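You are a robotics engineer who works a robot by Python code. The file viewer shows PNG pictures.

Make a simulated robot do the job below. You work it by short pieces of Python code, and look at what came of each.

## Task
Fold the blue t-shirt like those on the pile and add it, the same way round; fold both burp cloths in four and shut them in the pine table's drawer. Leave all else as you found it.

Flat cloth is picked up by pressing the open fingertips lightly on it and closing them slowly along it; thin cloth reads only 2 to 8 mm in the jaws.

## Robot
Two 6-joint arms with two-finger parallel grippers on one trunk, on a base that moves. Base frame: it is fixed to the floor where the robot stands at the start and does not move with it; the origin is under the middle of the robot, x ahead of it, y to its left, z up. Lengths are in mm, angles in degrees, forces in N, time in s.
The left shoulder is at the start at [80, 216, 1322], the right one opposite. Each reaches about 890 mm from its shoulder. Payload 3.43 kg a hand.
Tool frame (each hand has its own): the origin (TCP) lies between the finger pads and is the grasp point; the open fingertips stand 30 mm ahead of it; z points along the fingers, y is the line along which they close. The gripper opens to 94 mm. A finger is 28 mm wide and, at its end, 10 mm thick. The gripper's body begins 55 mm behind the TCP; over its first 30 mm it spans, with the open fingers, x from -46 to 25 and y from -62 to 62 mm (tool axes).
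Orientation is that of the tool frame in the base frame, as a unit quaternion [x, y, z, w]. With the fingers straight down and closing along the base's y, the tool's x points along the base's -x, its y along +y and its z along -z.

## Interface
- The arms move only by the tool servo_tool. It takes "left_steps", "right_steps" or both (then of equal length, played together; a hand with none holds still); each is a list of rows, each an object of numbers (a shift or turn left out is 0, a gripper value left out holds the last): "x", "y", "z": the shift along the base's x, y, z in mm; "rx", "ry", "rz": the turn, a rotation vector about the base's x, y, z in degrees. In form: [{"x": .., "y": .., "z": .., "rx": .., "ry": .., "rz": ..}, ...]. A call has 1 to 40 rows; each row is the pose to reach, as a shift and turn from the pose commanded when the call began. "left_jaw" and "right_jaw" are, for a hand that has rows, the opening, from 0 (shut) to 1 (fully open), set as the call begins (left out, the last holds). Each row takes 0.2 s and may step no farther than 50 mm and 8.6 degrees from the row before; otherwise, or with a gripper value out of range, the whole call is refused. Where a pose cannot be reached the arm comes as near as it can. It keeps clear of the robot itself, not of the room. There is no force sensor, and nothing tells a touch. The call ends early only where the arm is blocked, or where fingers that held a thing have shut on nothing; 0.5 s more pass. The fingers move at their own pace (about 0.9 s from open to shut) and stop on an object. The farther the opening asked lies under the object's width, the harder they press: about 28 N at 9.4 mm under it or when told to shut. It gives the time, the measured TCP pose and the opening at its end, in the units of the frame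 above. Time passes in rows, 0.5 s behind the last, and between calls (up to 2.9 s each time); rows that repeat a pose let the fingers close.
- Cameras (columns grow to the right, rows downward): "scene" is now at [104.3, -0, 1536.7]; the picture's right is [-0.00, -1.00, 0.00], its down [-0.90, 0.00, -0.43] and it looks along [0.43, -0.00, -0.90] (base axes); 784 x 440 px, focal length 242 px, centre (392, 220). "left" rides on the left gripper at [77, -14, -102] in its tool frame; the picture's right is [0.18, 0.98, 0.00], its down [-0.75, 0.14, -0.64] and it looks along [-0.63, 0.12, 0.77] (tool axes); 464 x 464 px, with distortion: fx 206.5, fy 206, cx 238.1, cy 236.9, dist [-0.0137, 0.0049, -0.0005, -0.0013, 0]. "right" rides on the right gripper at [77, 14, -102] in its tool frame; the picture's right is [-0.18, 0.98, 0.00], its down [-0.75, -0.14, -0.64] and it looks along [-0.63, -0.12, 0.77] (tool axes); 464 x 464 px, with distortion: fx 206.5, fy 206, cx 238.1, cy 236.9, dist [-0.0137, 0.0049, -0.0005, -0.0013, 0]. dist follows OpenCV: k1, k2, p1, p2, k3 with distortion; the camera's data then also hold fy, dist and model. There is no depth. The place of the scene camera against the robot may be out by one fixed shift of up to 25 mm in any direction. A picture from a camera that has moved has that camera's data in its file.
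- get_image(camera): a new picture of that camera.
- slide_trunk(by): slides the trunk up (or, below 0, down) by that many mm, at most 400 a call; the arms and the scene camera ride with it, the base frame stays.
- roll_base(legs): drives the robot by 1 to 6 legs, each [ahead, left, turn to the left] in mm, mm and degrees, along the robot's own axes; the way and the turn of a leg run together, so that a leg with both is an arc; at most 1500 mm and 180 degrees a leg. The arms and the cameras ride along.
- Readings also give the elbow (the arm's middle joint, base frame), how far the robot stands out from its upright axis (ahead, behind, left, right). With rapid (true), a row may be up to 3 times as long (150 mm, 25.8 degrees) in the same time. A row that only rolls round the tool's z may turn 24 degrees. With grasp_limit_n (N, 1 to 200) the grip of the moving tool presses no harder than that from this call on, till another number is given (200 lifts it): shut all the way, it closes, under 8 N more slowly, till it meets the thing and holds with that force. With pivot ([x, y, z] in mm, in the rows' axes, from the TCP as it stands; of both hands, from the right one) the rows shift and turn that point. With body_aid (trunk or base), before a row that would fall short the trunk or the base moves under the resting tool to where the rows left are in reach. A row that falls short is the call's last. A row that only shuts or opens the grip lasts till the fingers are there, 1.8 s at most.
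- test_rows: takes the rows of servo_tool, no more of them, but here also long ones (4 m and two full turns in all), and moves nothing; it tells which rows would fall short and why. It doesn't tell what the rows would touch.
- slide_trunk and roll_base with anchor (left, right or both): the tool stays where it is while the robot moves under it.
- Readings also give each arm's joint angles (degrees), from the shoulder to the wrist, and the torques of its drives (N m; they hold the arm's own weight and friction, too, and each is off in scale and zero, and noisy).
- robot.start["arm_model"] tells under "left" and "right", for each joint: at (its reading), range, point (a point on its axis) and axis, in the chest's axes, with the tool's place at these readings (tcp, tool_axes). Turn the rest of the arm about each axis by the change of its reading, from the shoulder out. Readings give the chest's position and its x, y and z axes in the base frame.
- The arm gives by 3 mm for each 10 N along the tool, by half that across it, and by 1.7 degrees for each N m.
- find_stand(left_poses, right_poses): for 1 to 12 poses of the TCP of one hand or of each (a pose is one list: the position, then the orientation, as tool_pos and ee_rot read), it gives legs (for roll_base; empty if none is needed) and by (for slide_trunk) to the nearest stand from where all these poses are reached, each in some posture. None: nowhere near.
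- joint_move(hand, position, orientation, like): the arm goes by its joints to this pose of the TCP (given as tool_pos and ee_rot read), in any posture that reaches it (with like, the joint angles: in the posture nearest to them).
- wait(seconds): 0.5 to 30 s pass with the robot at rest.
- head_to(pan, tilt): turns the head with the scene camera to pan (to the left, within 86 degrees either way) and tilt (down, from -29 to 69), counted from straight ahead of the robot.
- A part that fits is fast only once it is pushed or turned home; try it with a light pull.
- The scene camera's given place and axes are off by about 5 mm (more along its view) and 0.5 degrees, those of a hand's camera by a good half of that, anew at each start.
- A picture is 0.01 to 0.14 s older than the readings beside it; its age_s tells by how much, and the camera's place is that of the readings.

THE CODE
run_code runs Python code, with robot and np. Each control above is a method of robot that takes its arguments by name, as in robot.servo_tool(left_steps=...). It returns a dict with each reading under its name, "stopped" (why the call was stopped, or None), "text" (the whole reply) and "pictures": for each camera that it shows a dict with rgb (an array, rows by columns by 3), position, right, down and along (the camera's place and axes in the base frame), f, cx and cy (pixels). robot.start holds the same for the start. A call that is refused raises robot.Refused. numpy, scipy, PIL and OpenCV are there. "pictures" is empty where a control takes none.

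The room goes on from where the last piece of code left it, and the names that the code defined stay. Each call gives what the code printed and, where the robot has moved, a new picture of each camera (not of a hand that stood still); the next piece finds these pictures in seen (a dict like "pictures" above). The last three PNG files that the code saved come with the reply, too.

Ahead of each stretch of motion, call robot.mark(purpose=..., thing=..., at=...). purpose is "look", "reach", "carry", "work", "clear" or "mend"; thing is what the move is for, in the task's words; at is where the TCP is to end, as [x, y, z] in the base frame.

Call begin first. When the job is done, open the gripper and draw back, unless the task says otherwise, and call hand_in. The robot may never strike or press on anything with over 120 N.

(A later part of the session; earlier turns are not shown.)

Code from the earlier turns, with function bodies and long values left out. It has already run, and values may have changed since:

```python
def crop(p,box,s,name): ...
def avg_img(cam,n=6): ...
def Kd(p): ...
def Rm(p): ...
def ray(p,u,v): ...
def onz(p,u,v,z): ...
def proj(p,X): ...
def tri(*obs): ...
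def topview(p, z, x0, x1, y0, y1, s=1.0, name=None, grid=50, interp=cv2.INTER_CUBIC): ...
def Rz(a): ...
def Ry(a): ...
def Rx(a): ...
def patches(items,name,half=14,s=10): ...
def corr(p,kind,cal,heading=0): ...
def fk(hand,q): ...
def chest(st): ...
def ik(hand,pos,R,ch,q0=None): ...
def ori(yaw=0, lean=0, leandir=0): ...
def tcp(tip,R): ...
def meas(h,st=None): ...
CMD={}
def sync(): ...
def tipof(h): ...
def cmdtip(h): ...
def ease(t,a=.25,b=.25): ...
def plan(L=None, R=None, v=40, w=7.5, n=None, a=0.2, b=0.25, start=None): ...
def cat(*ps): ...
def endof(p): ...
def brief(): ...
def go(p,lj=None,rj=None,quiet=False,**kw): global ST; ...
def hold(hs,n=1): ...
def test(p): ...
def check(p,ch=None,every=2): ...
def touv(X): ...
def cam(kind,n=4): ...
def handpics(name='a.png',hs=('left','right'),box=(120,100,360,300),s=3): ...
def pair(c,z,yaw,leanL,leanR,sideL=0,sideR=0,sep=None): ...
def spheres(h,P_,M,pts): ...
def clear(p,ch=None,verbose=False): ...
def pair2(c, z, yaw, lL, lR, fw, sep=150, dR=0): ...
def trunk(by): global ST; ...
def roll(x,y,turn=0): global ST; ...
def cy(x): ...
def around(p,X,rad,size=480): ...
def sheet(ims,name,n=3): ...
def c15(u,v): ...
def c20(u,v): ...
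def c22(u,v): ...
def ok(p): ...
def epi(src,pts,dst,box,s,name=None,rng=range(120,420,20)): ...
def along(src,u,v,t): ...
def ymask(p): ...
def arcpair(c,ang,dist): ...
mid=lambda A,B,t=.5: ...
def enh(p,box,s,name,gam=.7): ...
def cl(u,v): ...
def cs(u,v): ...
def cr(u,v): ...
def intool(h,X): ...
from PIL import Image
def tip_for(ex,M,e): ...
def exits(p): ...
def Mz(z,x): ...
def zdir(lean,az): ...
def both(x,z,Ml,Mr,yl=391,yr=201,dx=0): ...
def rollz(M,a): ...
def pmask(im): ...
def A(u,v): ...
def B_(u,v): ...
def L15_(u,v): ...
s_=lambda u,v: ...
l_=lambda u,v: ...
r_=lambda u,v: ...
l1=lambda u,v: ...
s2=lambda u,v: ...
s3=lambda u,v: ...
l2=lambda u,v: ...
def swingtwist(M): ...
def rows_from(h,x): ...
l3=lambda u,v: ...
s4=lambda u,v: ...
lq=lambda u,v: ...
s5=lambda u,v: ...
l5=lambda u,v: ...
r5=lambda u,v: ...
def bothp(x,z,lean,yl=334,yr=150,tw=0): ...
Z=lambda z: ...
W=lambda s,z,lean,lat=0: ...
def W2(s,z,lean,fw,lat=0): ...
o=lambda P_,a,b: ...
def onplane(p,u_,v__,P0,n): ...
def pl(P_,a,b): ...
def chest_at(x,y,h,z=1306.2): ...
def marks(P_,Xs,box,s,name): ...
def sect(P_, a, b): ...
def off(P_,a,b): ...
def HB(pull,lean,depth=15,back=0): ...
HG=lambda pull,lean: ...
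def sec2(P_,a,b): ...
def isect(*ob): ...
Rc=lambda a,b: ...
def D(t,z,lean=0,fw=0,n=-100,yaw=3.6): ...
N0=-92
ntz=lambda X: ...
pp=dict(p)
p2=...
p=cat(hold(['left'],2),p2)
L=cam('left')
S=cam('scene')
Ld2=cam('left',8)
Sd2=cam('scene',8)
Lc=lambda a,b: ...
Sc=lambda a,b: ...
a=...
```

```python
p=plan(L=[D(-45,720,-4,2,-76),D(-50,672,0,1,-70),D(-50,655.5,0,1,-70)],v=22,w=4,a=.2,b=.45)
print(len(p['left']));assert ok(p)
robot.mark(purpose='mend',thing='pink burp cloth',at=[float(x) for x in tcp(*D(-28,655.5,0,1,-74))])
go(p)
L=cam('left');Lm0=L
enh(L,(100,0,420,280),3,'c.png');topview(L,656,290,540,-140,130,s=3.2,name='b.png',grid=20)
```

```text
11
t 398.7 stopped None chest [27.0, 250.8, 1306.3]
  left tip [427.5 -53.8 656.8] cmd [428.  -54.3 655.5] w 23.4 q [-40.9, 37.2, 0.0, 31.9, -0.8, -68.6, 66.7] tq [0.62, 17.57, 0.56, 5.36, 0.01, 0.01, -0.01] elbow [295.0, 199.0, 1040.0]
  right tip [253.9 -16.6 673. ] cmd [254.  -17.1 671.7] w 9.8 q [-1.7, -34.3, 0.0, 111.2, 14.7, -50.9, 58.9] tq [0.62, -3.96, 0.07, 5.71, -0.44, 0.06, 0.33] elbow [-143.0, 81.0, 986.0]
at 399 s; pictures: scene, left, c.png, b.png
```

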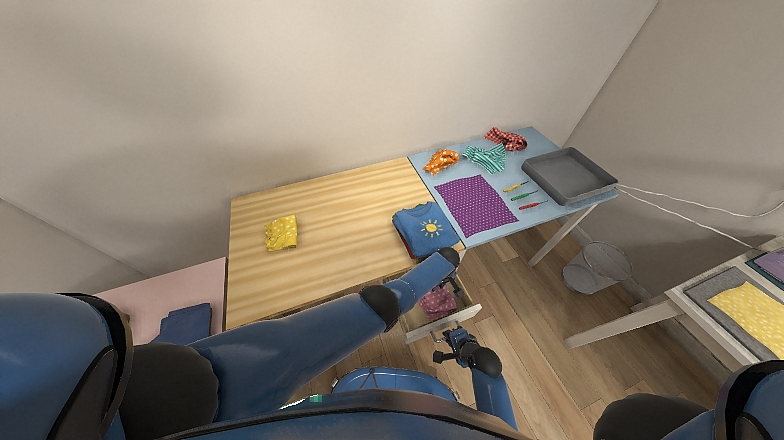

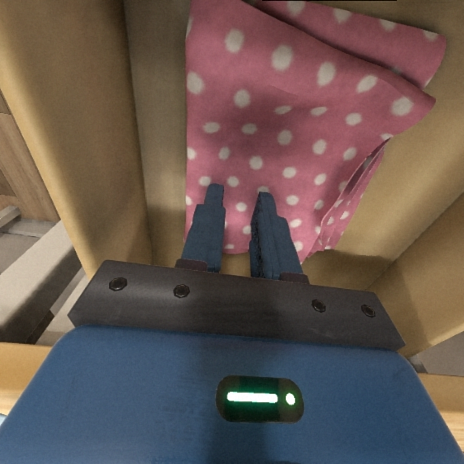

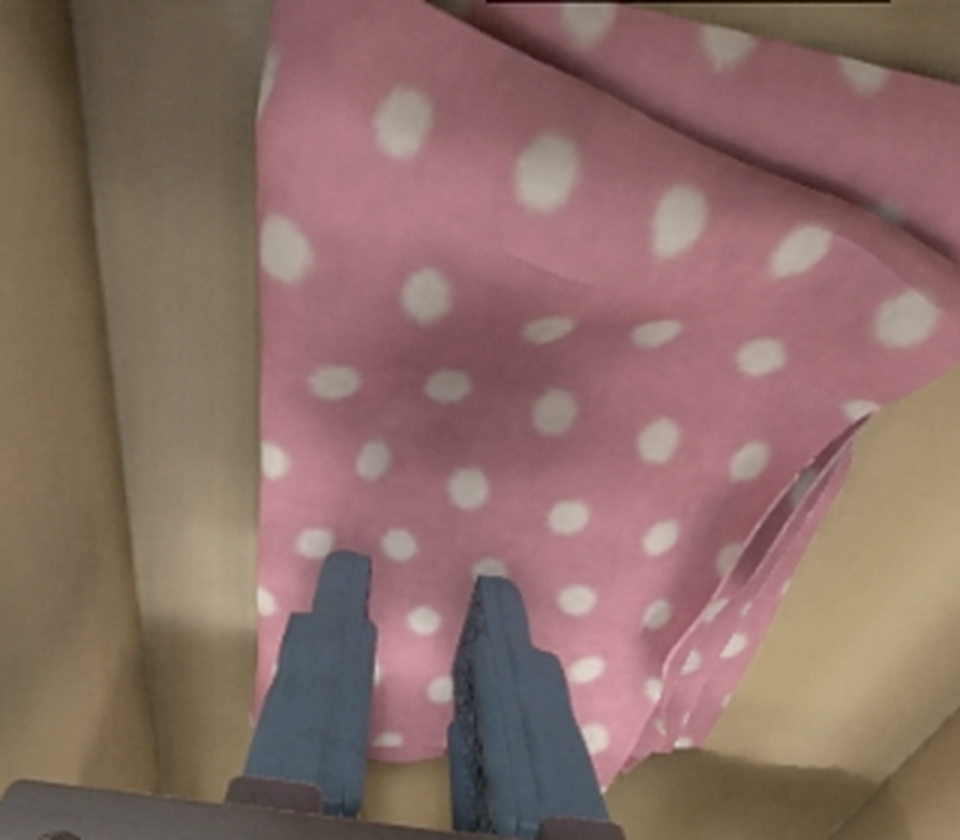

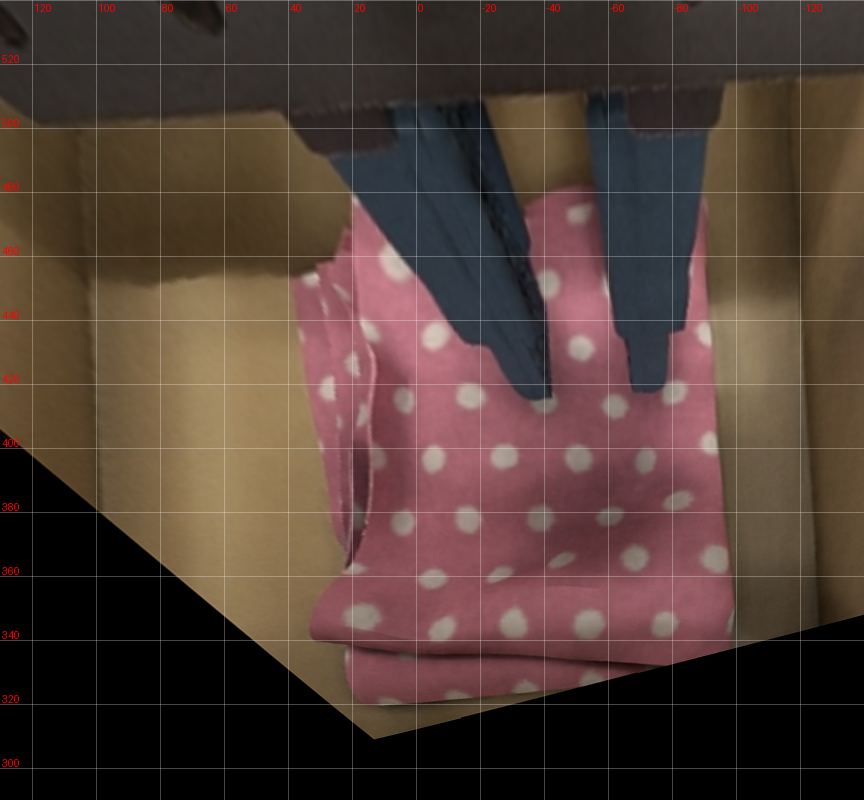

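```python
p=plan(L=[D(-49,652,0,1,-70),D(-28,652,0,1,-74)],v=6,w=4)
print(len(p['left']));assert ok(p)
go(p)
L=cam('left');Lm1=L
enh(L,(100,0,420,280),3,'c.png');topview(L,654,290,540,-140,130,s=3.2,name='b.png',grid=20)
```

```text
6
t 400.1 stopped None chest [27.2, 250.7, 1306.2]
  left tip [421.9 -32.1 652.8] cmd [422.6 -32.6 652. ] w 23.4 q [-40.3, 30.4, 0.0, 43.3, -0.8, -73.2, 66.1] tq [0.39, 16.89, 0.24, 5.48, -0.03, -0.13, 0.04] elbow [282.0, 229.0, 1013.0]
  right tip [253.9 -16.6 673. ] cmd [254.  -17.1 671.7] w 9.8 q [-1.7, -34.3, 0.0, 111.2, 14.8, -51.0, 58.8] tq [0.75, -3.17, 0.19, 5.42, -0.19, -0.04, 0.22] elbow [-143.0, 81.0, 986.0]
at 400 s; pictures: scene, left, c.png, b.png
```

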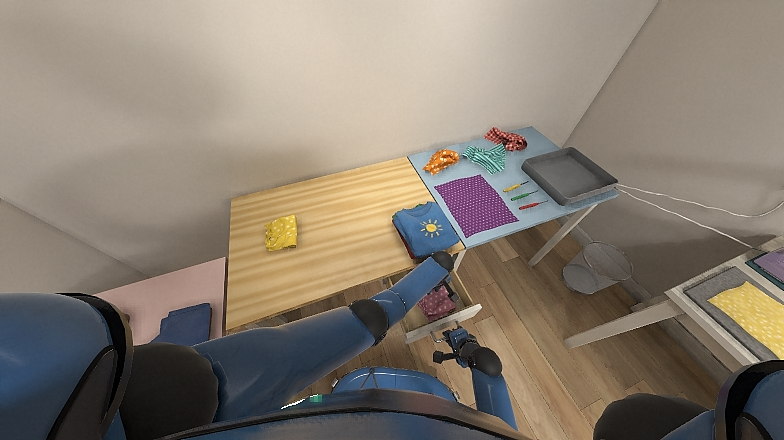

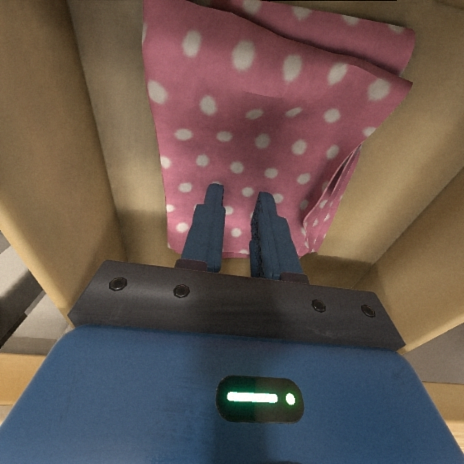

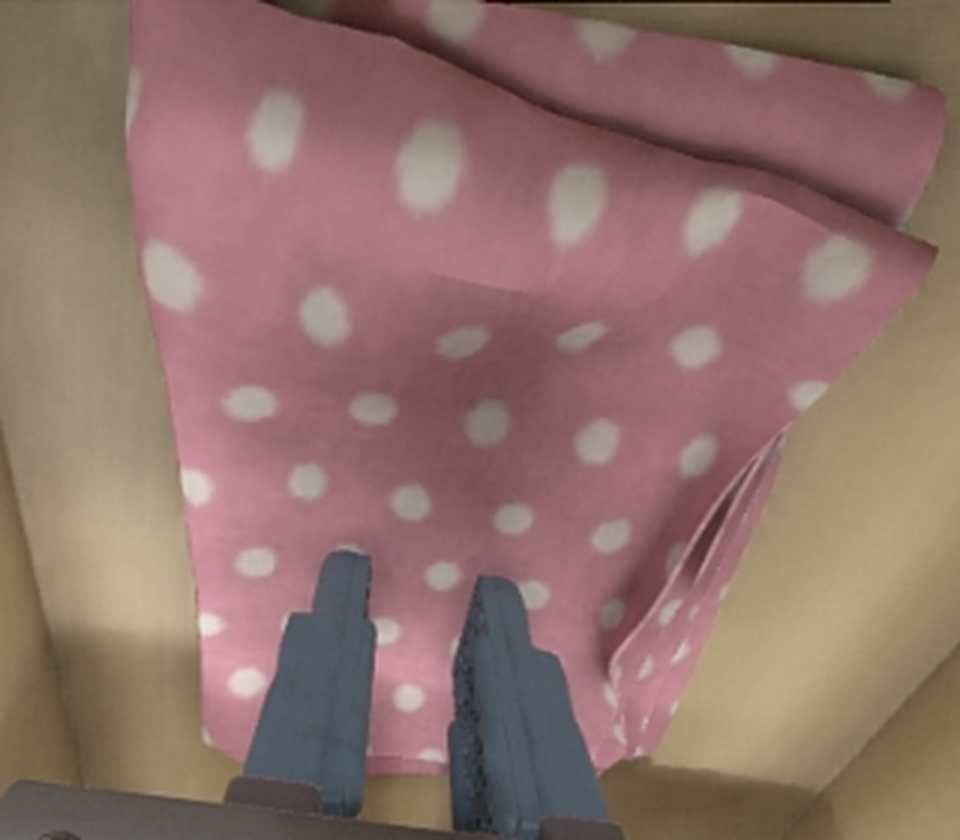

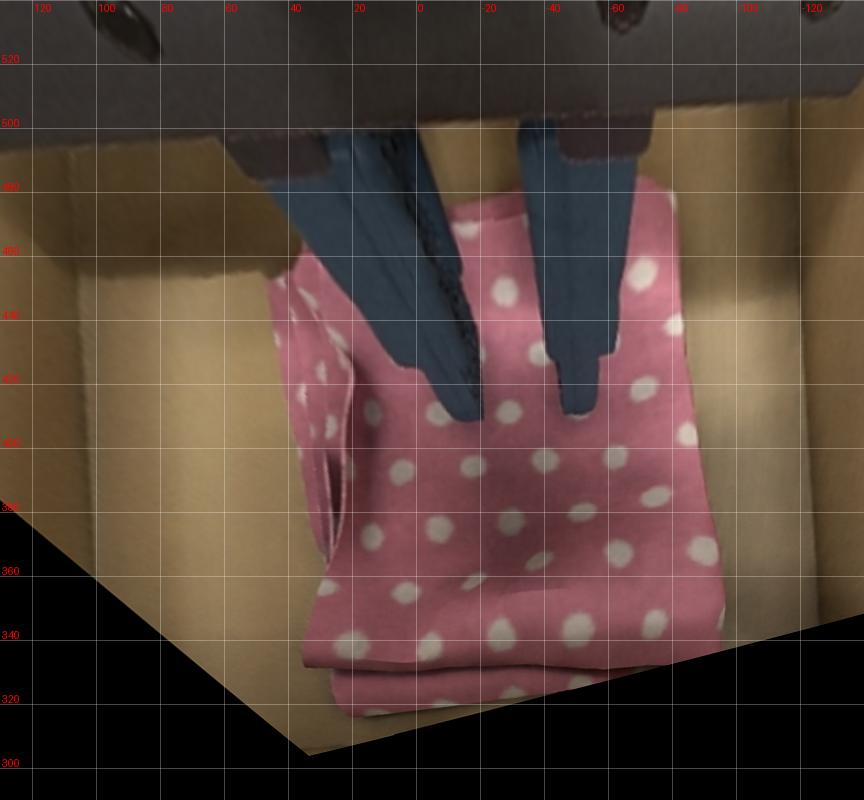

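```python
p=plan(L=[D(-26,651,0,1,-74),D(-9,651,0,1,-78)],v=6,w=4)
print(len(p['left']));assert ok(p)
go(p)
L=cam('left');Lm2=L
enh(L,(60,0,420,280),2.7,'c.png');topview(L,651,290,540,-140,130,s=3.2,name='b.png',grid=20)
```

```text
5
t 401.4 stopped None chest [27.1, 250.7, 1306.2]
  left tip [416.7 -13.6 652.2] cmd [417.4 -13.9 651. ] w 23.4 q [-39.9, 25.6, 0.0, 51.2, -0.8, -76.3, 65.6] tq [-0.01, 15.52, 0.68, 4.93, 0.0, -0.17, 0.1] elbow [271.0, 252.0, 996.0]
  right tip [253.9 -16.6 673. ] cmd [254.  -17.1 671.7] w 9.8 q [-1.7, -34.2, 0.0, 111.2, 14.8, -51.0, 58.8] tq [0.89, -3.18, 0.12, 5.61, -0.11, -0.09, 0.09] elbow [-142.0, 81.0, 986.0]
at 401 s; pictures: scene, left, c.png, b.png
```

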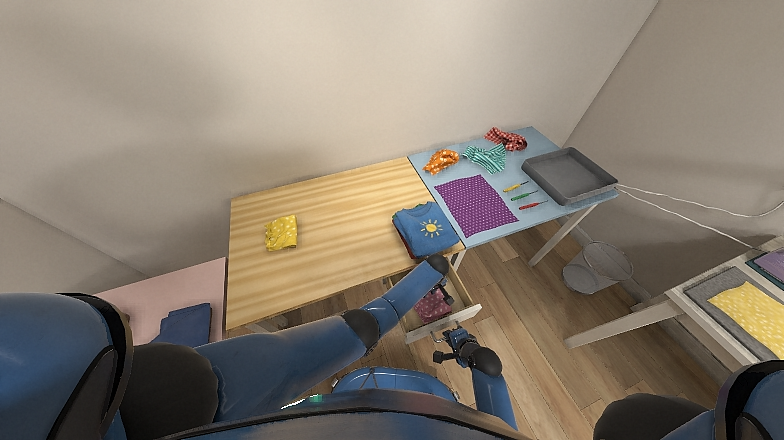

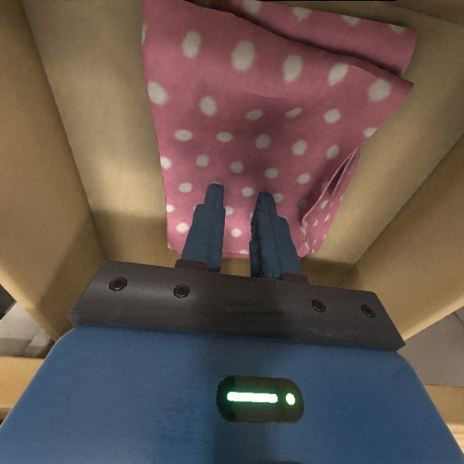

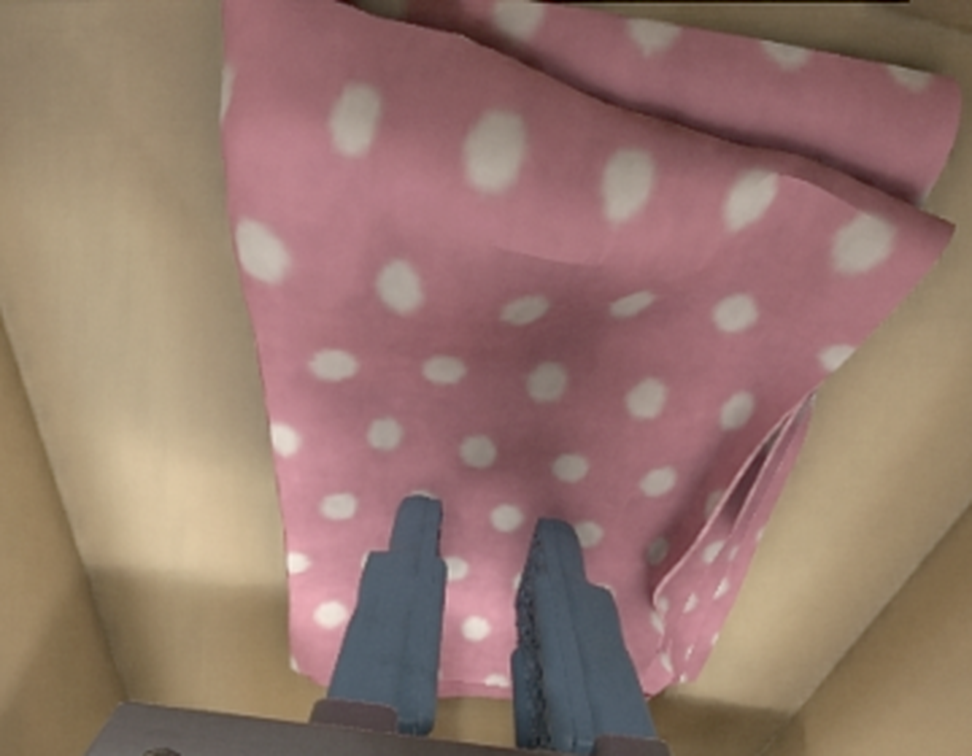

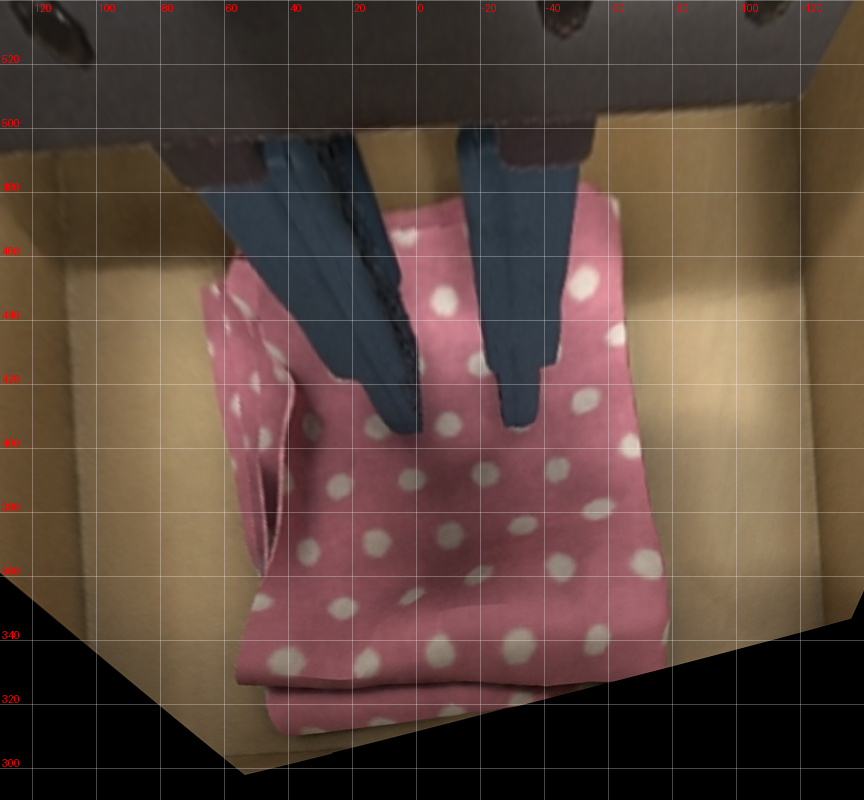

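```python
p=plan(L=[D(-4,655,0,1,-78),D(35,654.5,0,1,-74),D(64,654,2,1,-72),D(68,680,2,2,-76),D(55,760,-4,6,-88)],v=13,w=4,b=.15)
print(len(p['left']));assert ok(p)
go(p)
L=cam('left');Lm3=L
enh(L,(60,0,380,260),3,'c.png');topview(L,651,290,540,-140,130,s=3.2,name='b.png',grid=20)
```

```text
18
t 405.4 stopped None chest [27.2, 250.6, 1306.2]
  left tip [403.2  50.3 760.8] cmd [403.4  49.4 760. ] w 23.4 q [-39.1, 8.3, 0.0, 95.7, -3.8, -98.0, 63.8] tq [1.47, 11.06, 0.83, 5.82, 0.03, 0.09, 0.03] elbow [224.9, 342.0, 953.0]
  right tip [253.9 -16.7 673. ] cmd [254.  -17.1 671.7] w 9.8 q [-1.7, -34.3, 0.0, 111.2, 14.8, -51.0, 58.8] tq [0.66, -3.7, 0.02, 5.68, -0.4, 0.22, 0.35] elbow [-142.0, 81.0, 986.0]
at 405 s; pictures: scene, left, c.png, b.png
```

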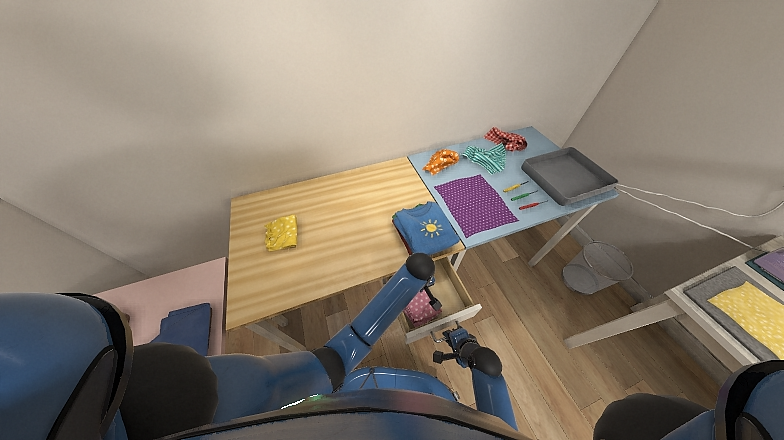

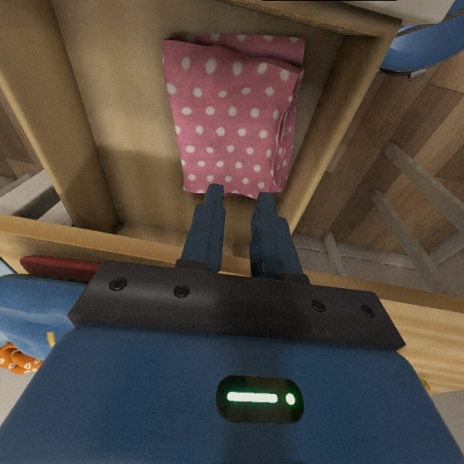

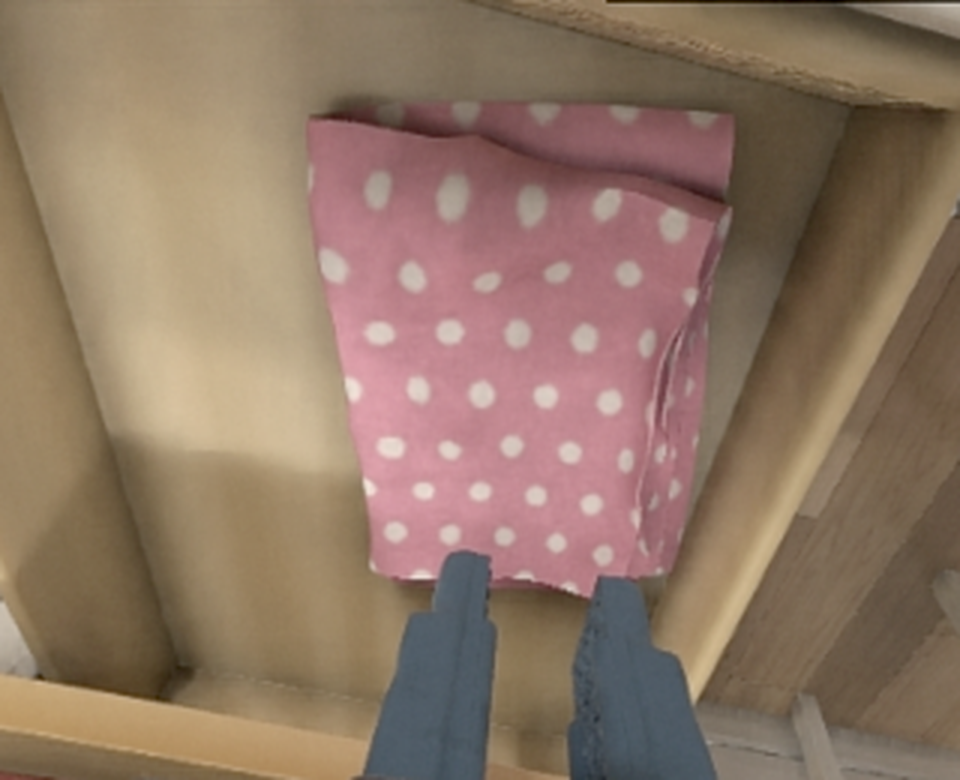

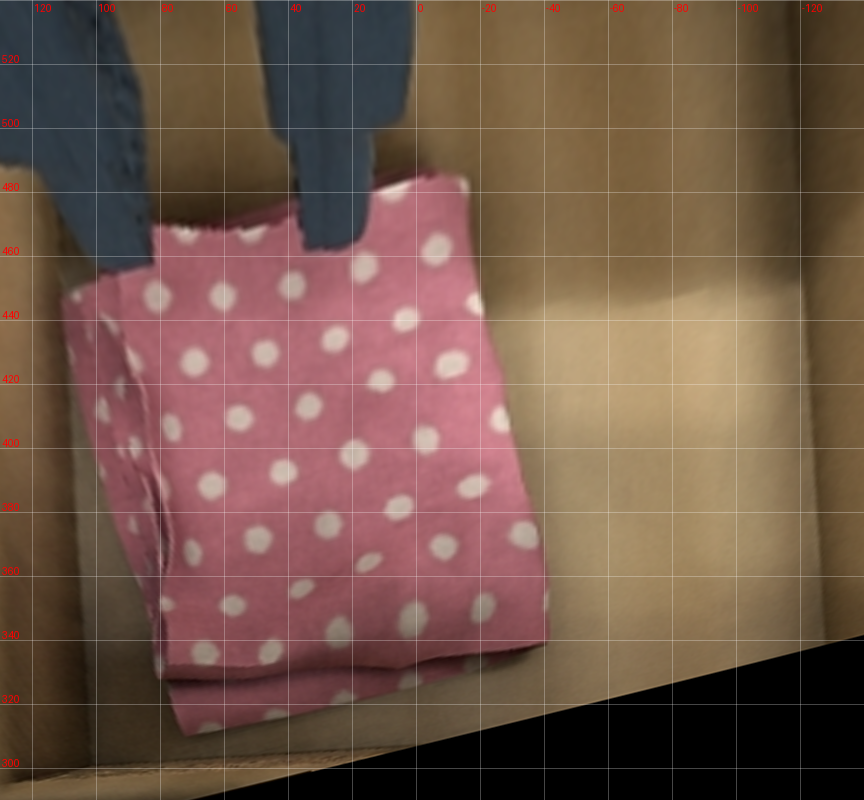

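```python
S=cam('scene');topview(S,768,650,920,350,600,s=3,name='a.png')
azp=88.;up=np.array([np.cos(np.radians(azp)),np.sin(np.radians(azp)),0]);MY=ori(azp-90,7,azp)
pc=np.array([777,415,0])+16*up
p=plan(L=[(np.array([425,120,812.]),Ry(-9)@ori(2,6,-86)),(np.array([560,290,826.]),Ry(-10)@ori(0,0,0)),(np.array([720,410,818.]),Ry(-4)@ori(-2,5,azp)),(pc+Z(802),MY)],v=42,w=6,a=.15)
print(len(p['left']));check(p,every=4);assert ok(p)
robot.mark(purpose='reach',thing='yellow burp cloth',at=[float(x) for x in tcp(pc+Z(762.5),MY)])
go(p,lj=52)
L=cam('left');Ly0=L
topview(L,770,660,900,370,590,s=3.6,name='b.png',grid=20);enh(L,(160,0,464,280),3,'c.png')
```

```text
18
left 0 [401.  57. 795.] q [-39.   8.   0.  97.  -4. -98.  63.] err 0.0 elbow [223. 347. 952.]
left 4 [444. 166. 848.] q [ -24.   -1.    0.  117.   -4. -106.   46.] err 0.0 elbow [202. 400. 943.]
left 8 [553. 288. 856.] q [   1.    4.    0.  113.   -4. -107.   20.] err 0.0 elbow [238. 398. 947.]
left 12 [679. 387. 851.] q [  16.   22.    0.   88.   -5. -104.    3.] err 0.0 elbow [350. 404. 983.]
left 16 [773. 426. 833.] q [ 20.  42.   0.  50.  -7. -92.  -0.] err 0.0 elbow [ 453.  412. 1063.]
left 17 [777. 427. 832.] q [ 20.  44.   0.  47.  -7. -90.  -0.] err 0.0 elbow [ 459.  412. 1070.]
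t 409.6 stopped None chest [27.3, 250.7, 1306.2]
  left tip [777.2 431.9 802.2] cmd [777.6 431.  802. ] w 52.3 q [20.4, 43.7, 0.0, 46.8, -7.0, -90.7, -0.6] tq [0.33, 19.59, 0.17, 5.92, -0.1, -0.14, 0.03] elbow [459.0, 412.0, 1070.0]
  right tip [253.8 -16.7 672.9] cmd [254.  -17.1 671.7] w 9.8 q [-1.6, -34.3, 0.0, 111.2, 14.8, -51.0, 58.8] tq [0.25, -3.28, 0.23, 5.24, -0.37, 0.04, 0.36] elbow [-142.0, 81.0, 986.0]
at 410 s; pictures: scene, left, a.png, b.png, c.png
```

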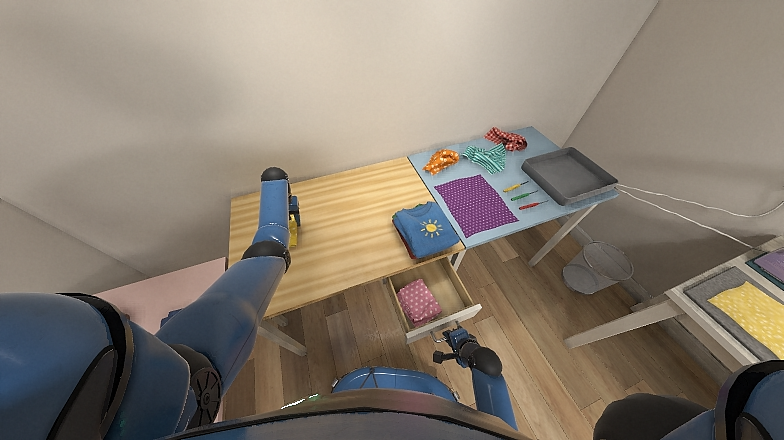

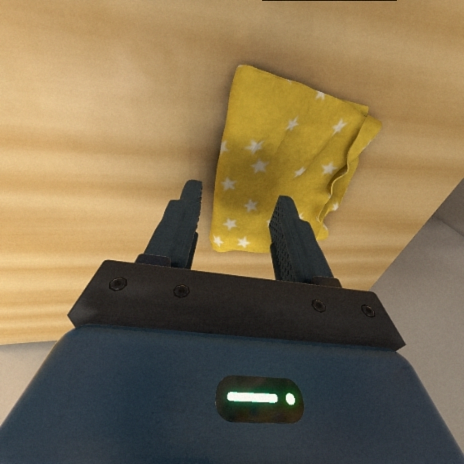

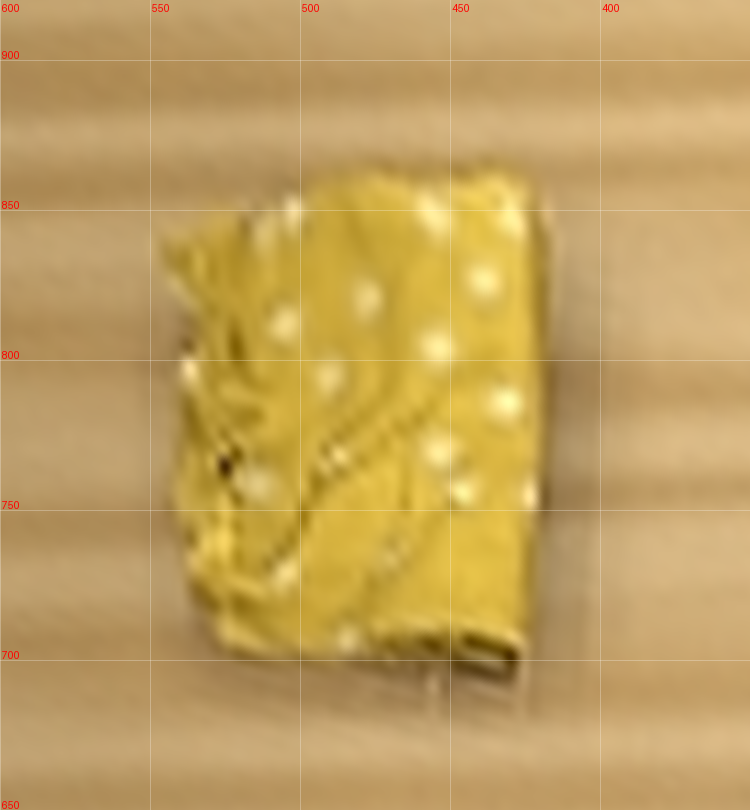

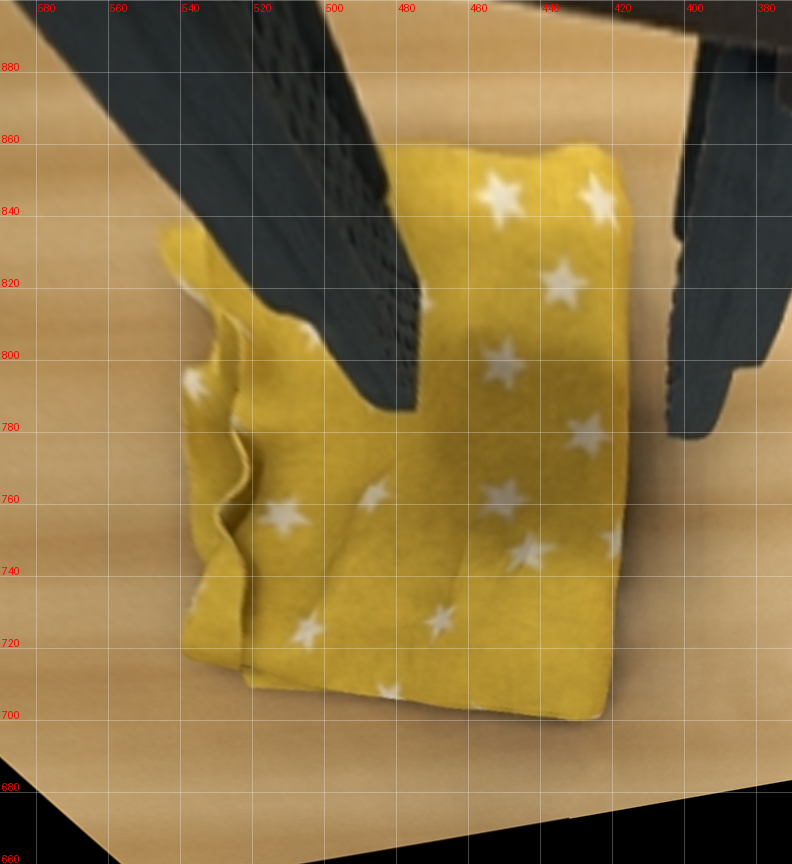

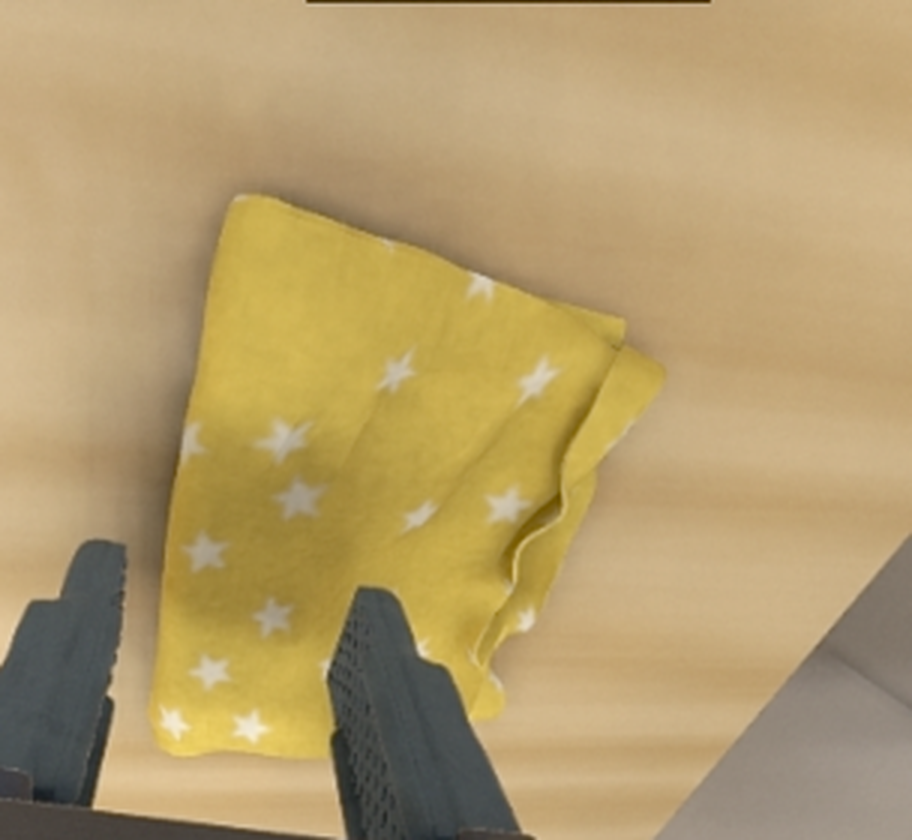

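```python
azp=87.;up=np.array([np.cos(np.radians(azp)),np.sin(np.radians(azp)),0]);MY=ori(azp-90,8,azp)
pc=np.array([774.5,416,0])+14*up
p=plan(L=[(pc+Z(762.8),MY)],v=10,a=.15,b=.4);assert ok(p)
go(p,lj=47)
L=cam('left');enh(L,(140,30,440,280),3,'b.png')
```

```text
t 411.2 stopped None chest [26.7, 250.6, 1306.3]
  left tip [775.1 430.7 764.5] cmd [775.2 430.  762.8] w 47.2 q [20.0, 45.0, 0.0, 37.3, -7.9, -82.4, -0.1] tq [0.58, 19.36, 0.47, 5.39, -0.07, 0.34, 0.02] elbow [464.0, 410.0, 1076.0]
  right tip [253.8 -16.6 672.9] cmd [254.  -17.1 671.7] w 9.8 q [-1.7, -34.2, 0.0, 111.2, 14.8, -51.0, 58.8] tq [0.6, -3.35, 0.16, 5.12, -0.34, -0.11, 0.27] elbow [-142.0, 81.0, 986.0]
at 411 s; pictures: scene, left, b.png
```

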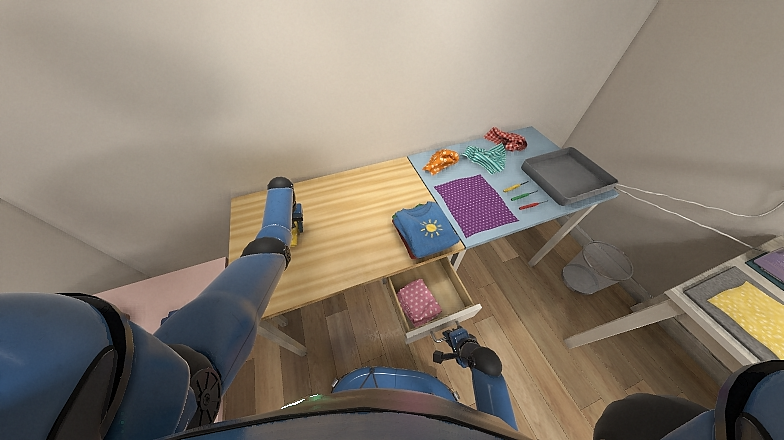

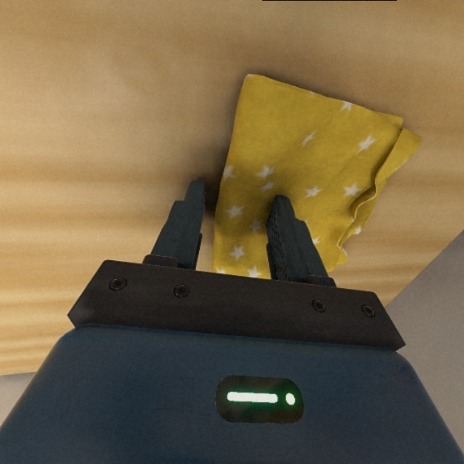

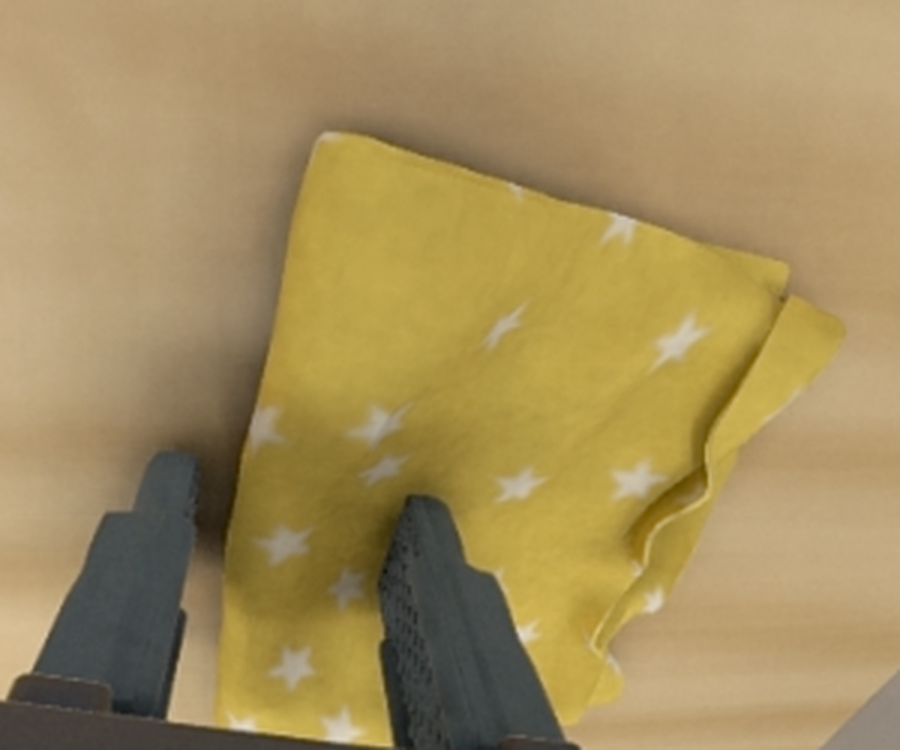

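```python
go(hold(['left'],4),lj=0,grasp_limit_n=25)
L=cam('left');Ly1=L;enh(L,(140,30,440,280),3,'b.png');topview(L,768,660,900,370,590,s=3.6,name='a.png',grid=20)
```

```text
t 413.4 stopped None chest [26.5, 250.6, 1306.3]
  left tip [775.6 430.7 766.2] cmd [775.2 430.  762.8] w 4.7 q [19.8, 44.8, 0.0, 38.1, -8.5, -82.6, 0.6] tq [-0.49, 16.92, 0.52, 3.7, 0.33, -0.06, 0.11] elbow [463.0, 409.0, 1075.0]
  right tip [253.8 -16.7 672.9] cmd [254.  -17.1 671.7] w 9.8 q [-1.7, -34.2, 0.0, 111.2, 14.8, -50.9, 58.9] tq [1.12, -3.52, 0.22, 5.22, -0.14, -0.29, 0.07] elbow [-142.0, 81.0, 986.0]
at 413 s; pictures: scene, left, b.png, a.png
```

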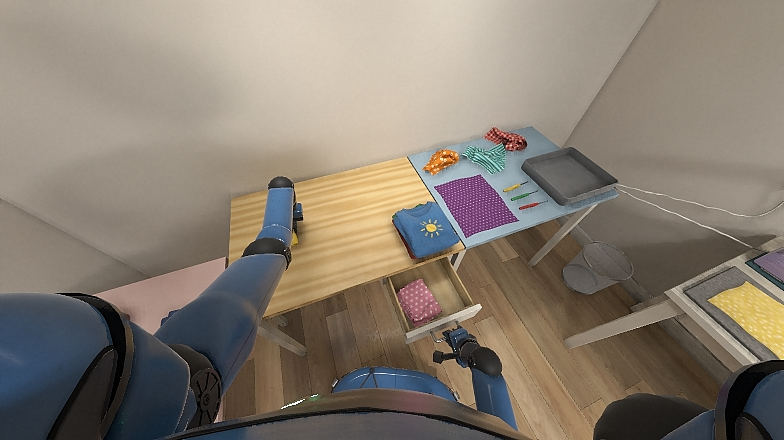

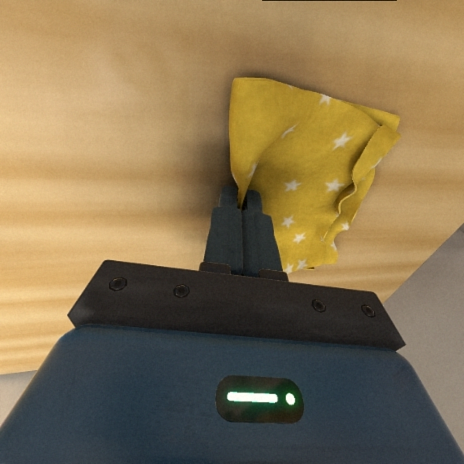

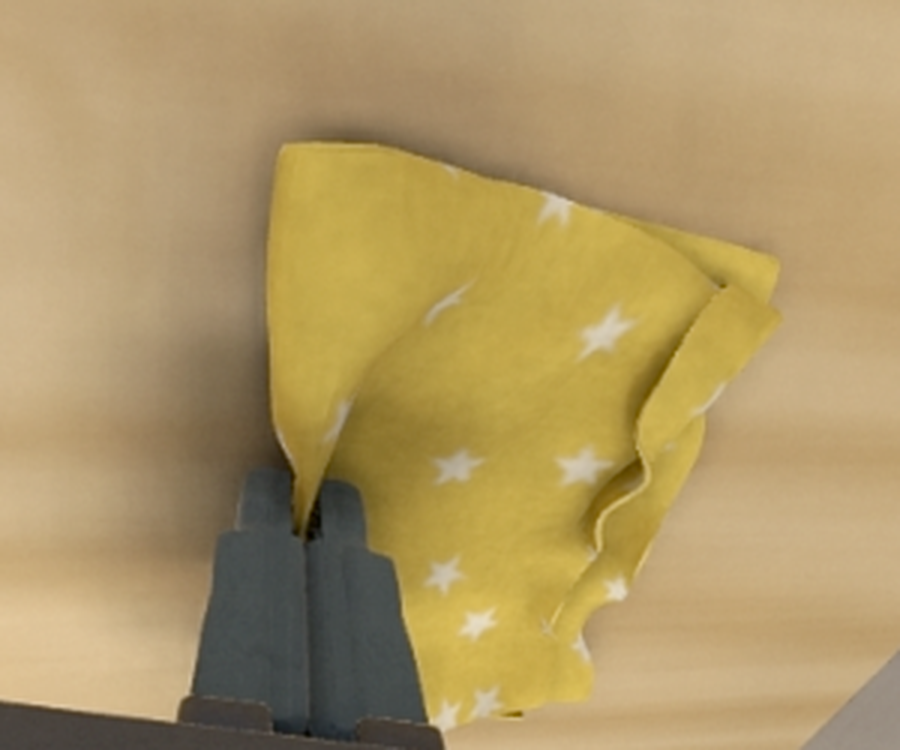

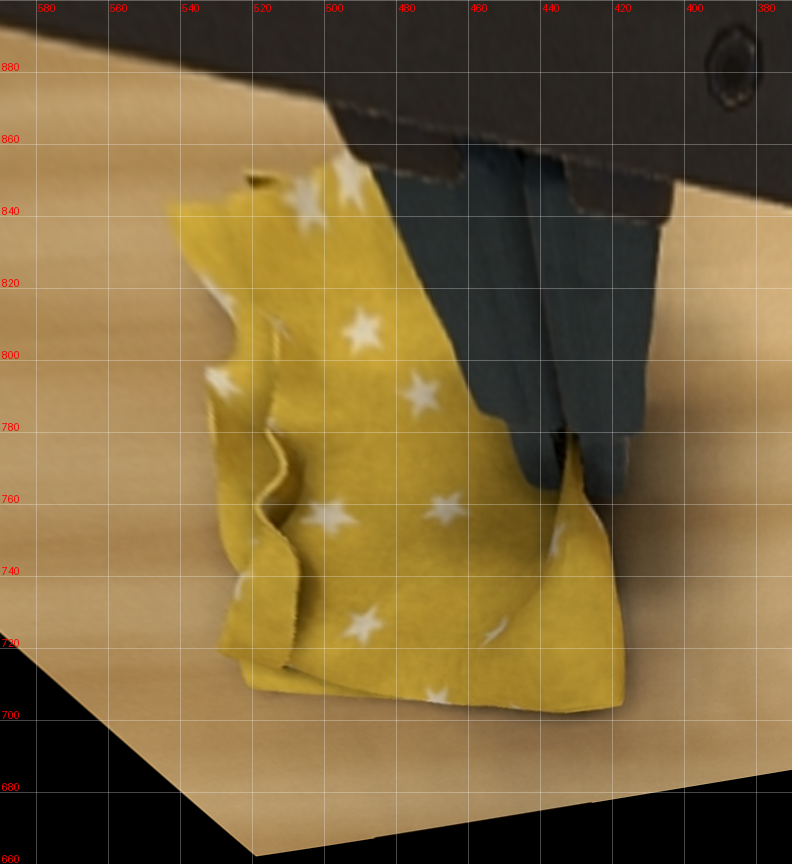

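```python
robot.mark(purpose='mend',thing='yellow burp cloth',at=[float(x) for x in tcp(np.array([775,436,762.]),MY)])
MY=ori(azp-90,6,azp)
p=plan(L=[(np.array([775.2,431,770.]),ori(azp-90,7,azp)),(np.array([775.5,436,772.]),MY)],n=4);assert ok(p)
go(p,lj=60)
L=cam('left');Ly2=L;enh(L,(140,30,440,280),3,'b.png');topview(L,768,660,900,370,590,s=3.6,name='a.png',grid=20)
```

```text
t 414.8 stopped None chest [27.3, 250.6, 1306.2]
  left tip [775.1 436.6 772.4] cmd [775.5 436.  772. ] w 59.7 q [21.2, 43.9, 0.0, 41.1, -6.3, -84.7, -1.5] tq [0.18, 20.57, 0.84, 5.89, -0.16, -0.14, -0.04] elbow [460.0, 416.0, 1071.0]
  right tip [253.8 -16.7 672.9] cmd [254.  -17.1 671.7] w 9.8 q [-1.7, -34.3, 0.0, 111.2, 14.8, -51.0, 58.8] tq [0.91, -3.23, 0.09, 5.46, -0.14, -0.1, 0.2] elbow [-143.0, 81.0, 986.0]
at 415 s; pictures: scene, left, b.png, a.png
```

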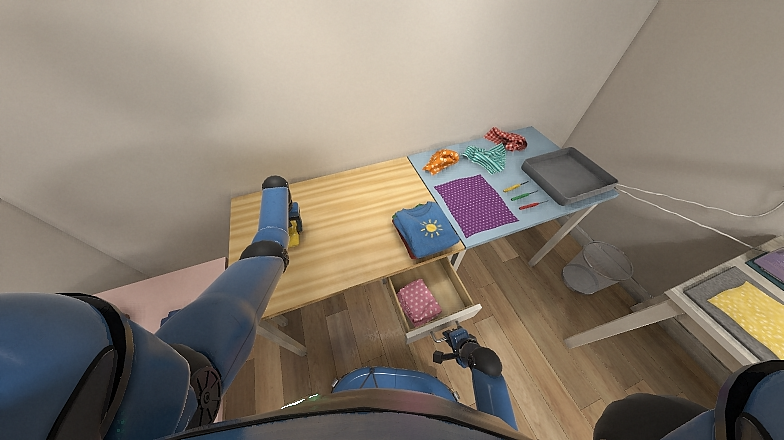

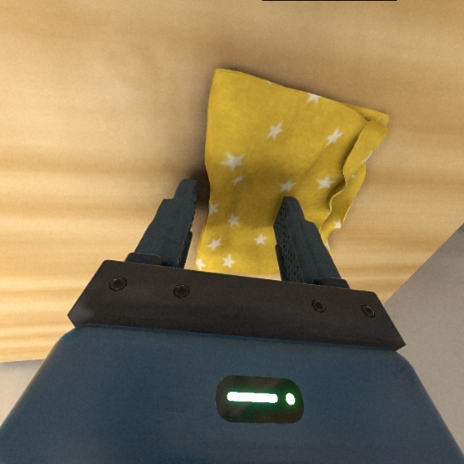

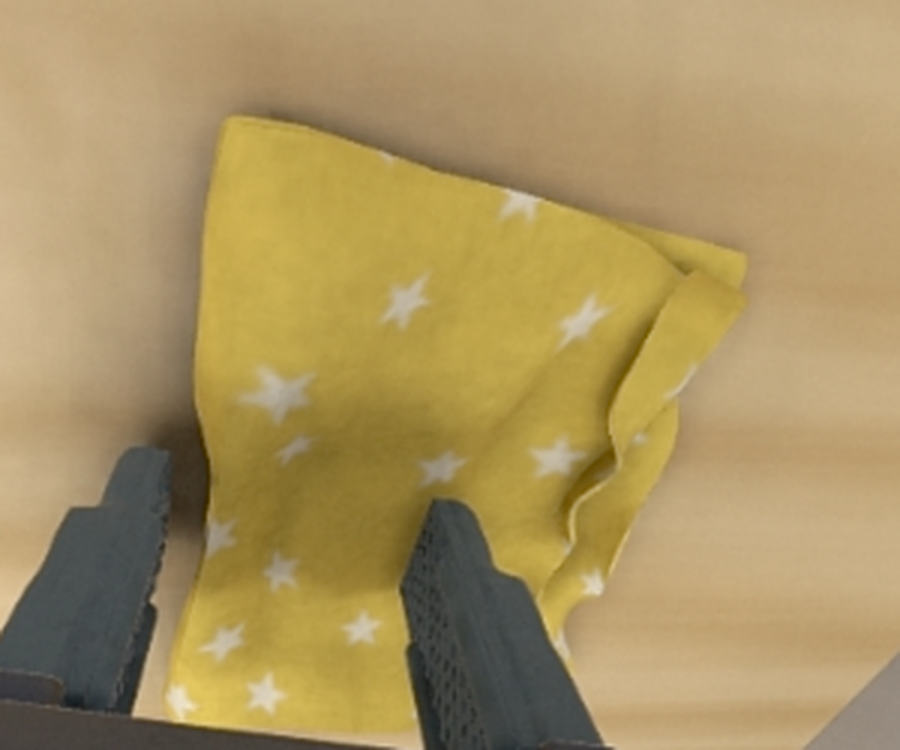

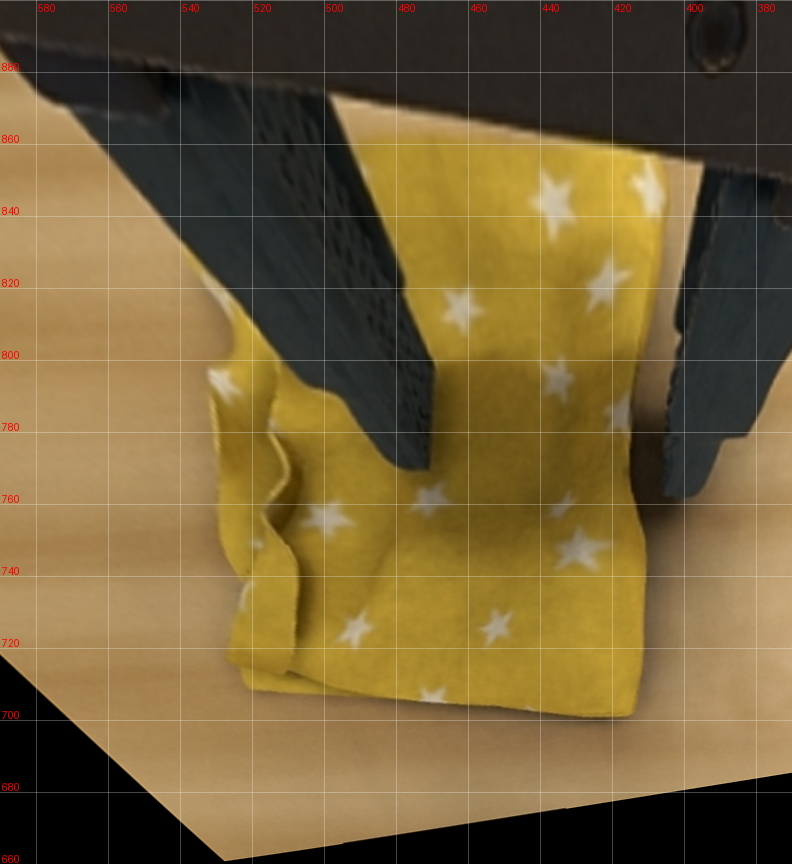

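```python
P0=np.array([775.5,433,761.5])
p=plan(L=[(P0,MY)],n=4);assert ok(p)
go(p)
L=cam('left');enh(L,(140,30,440,280),3,'a.png')
p={'left':[(tcp(P0,ori(azp-90,a,azp)),ori(azp-90,a,azp)) for a in(6.3,7.2,8.6,10.5,12.5,13.5)]};assert ok(p)
go(p,lj=0,grasp_limit_n=25)
L=cam('left');Ly3=L;enh(L,(140,30,440,280),3,'b.png');topview(L,768,660,900,370,590,s=3.6,name='c.png',grid=20)
```

```text
t 415.9 stopped None chest [26.0, 250.7, 1306.3]
  left tip [774.7 434.6 764.2] cmd [775.5 433.  761.5] w 59.3 q [21.0, 45.0, 0.0, 37.4, -6.2, -82.2, -1.0] tq [-0.25, 20.03, 0.62, 5.55, 0.39, 0.63, 0.05] elbow [464.0, 415.0, 1076.0]
  right tip [253.8 -16.7 672.9] cmd [254.  -17.1 671.7] w 9.8 q [-1.7, -34.2, 0.0, 111.1, 14.7, -51.0, 58.9] tq [0.13, -3.82, -0.01, 5.0, -0.46, -0.18, 0.35] elbow [-142.0, 80.0, 986.0]
t 417.5 stopped None chest [26.7, 250.4, 1306.3]
  left tip [776.1 433.3 764.7] cmd [775.5 433.  761.5] w 5.9 q [17.9, 45.5, 0.0, 35.6, -14.0, -81.5, 3.3] tq [0.3, 17.27, 0.77, 3.87, -0.26, -0.07, 0.09] elbow [466.0, 399.0, 1079.0]
  right tip [253.7 -16.7 672.9] cmd [254.  -17.1 671.7] w 9.8 q [-1.7, -34.3, 0.0, 111.2, 14.7, -50.9, 58.9] tq [0.5, -3.2, 0.01, 5.27, -0.55, -0.08, 0.36] elbow [-143.0, 80.9, 986.0]
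at 418 s; pictures: scene, left, a.png, b.png, c.png
```

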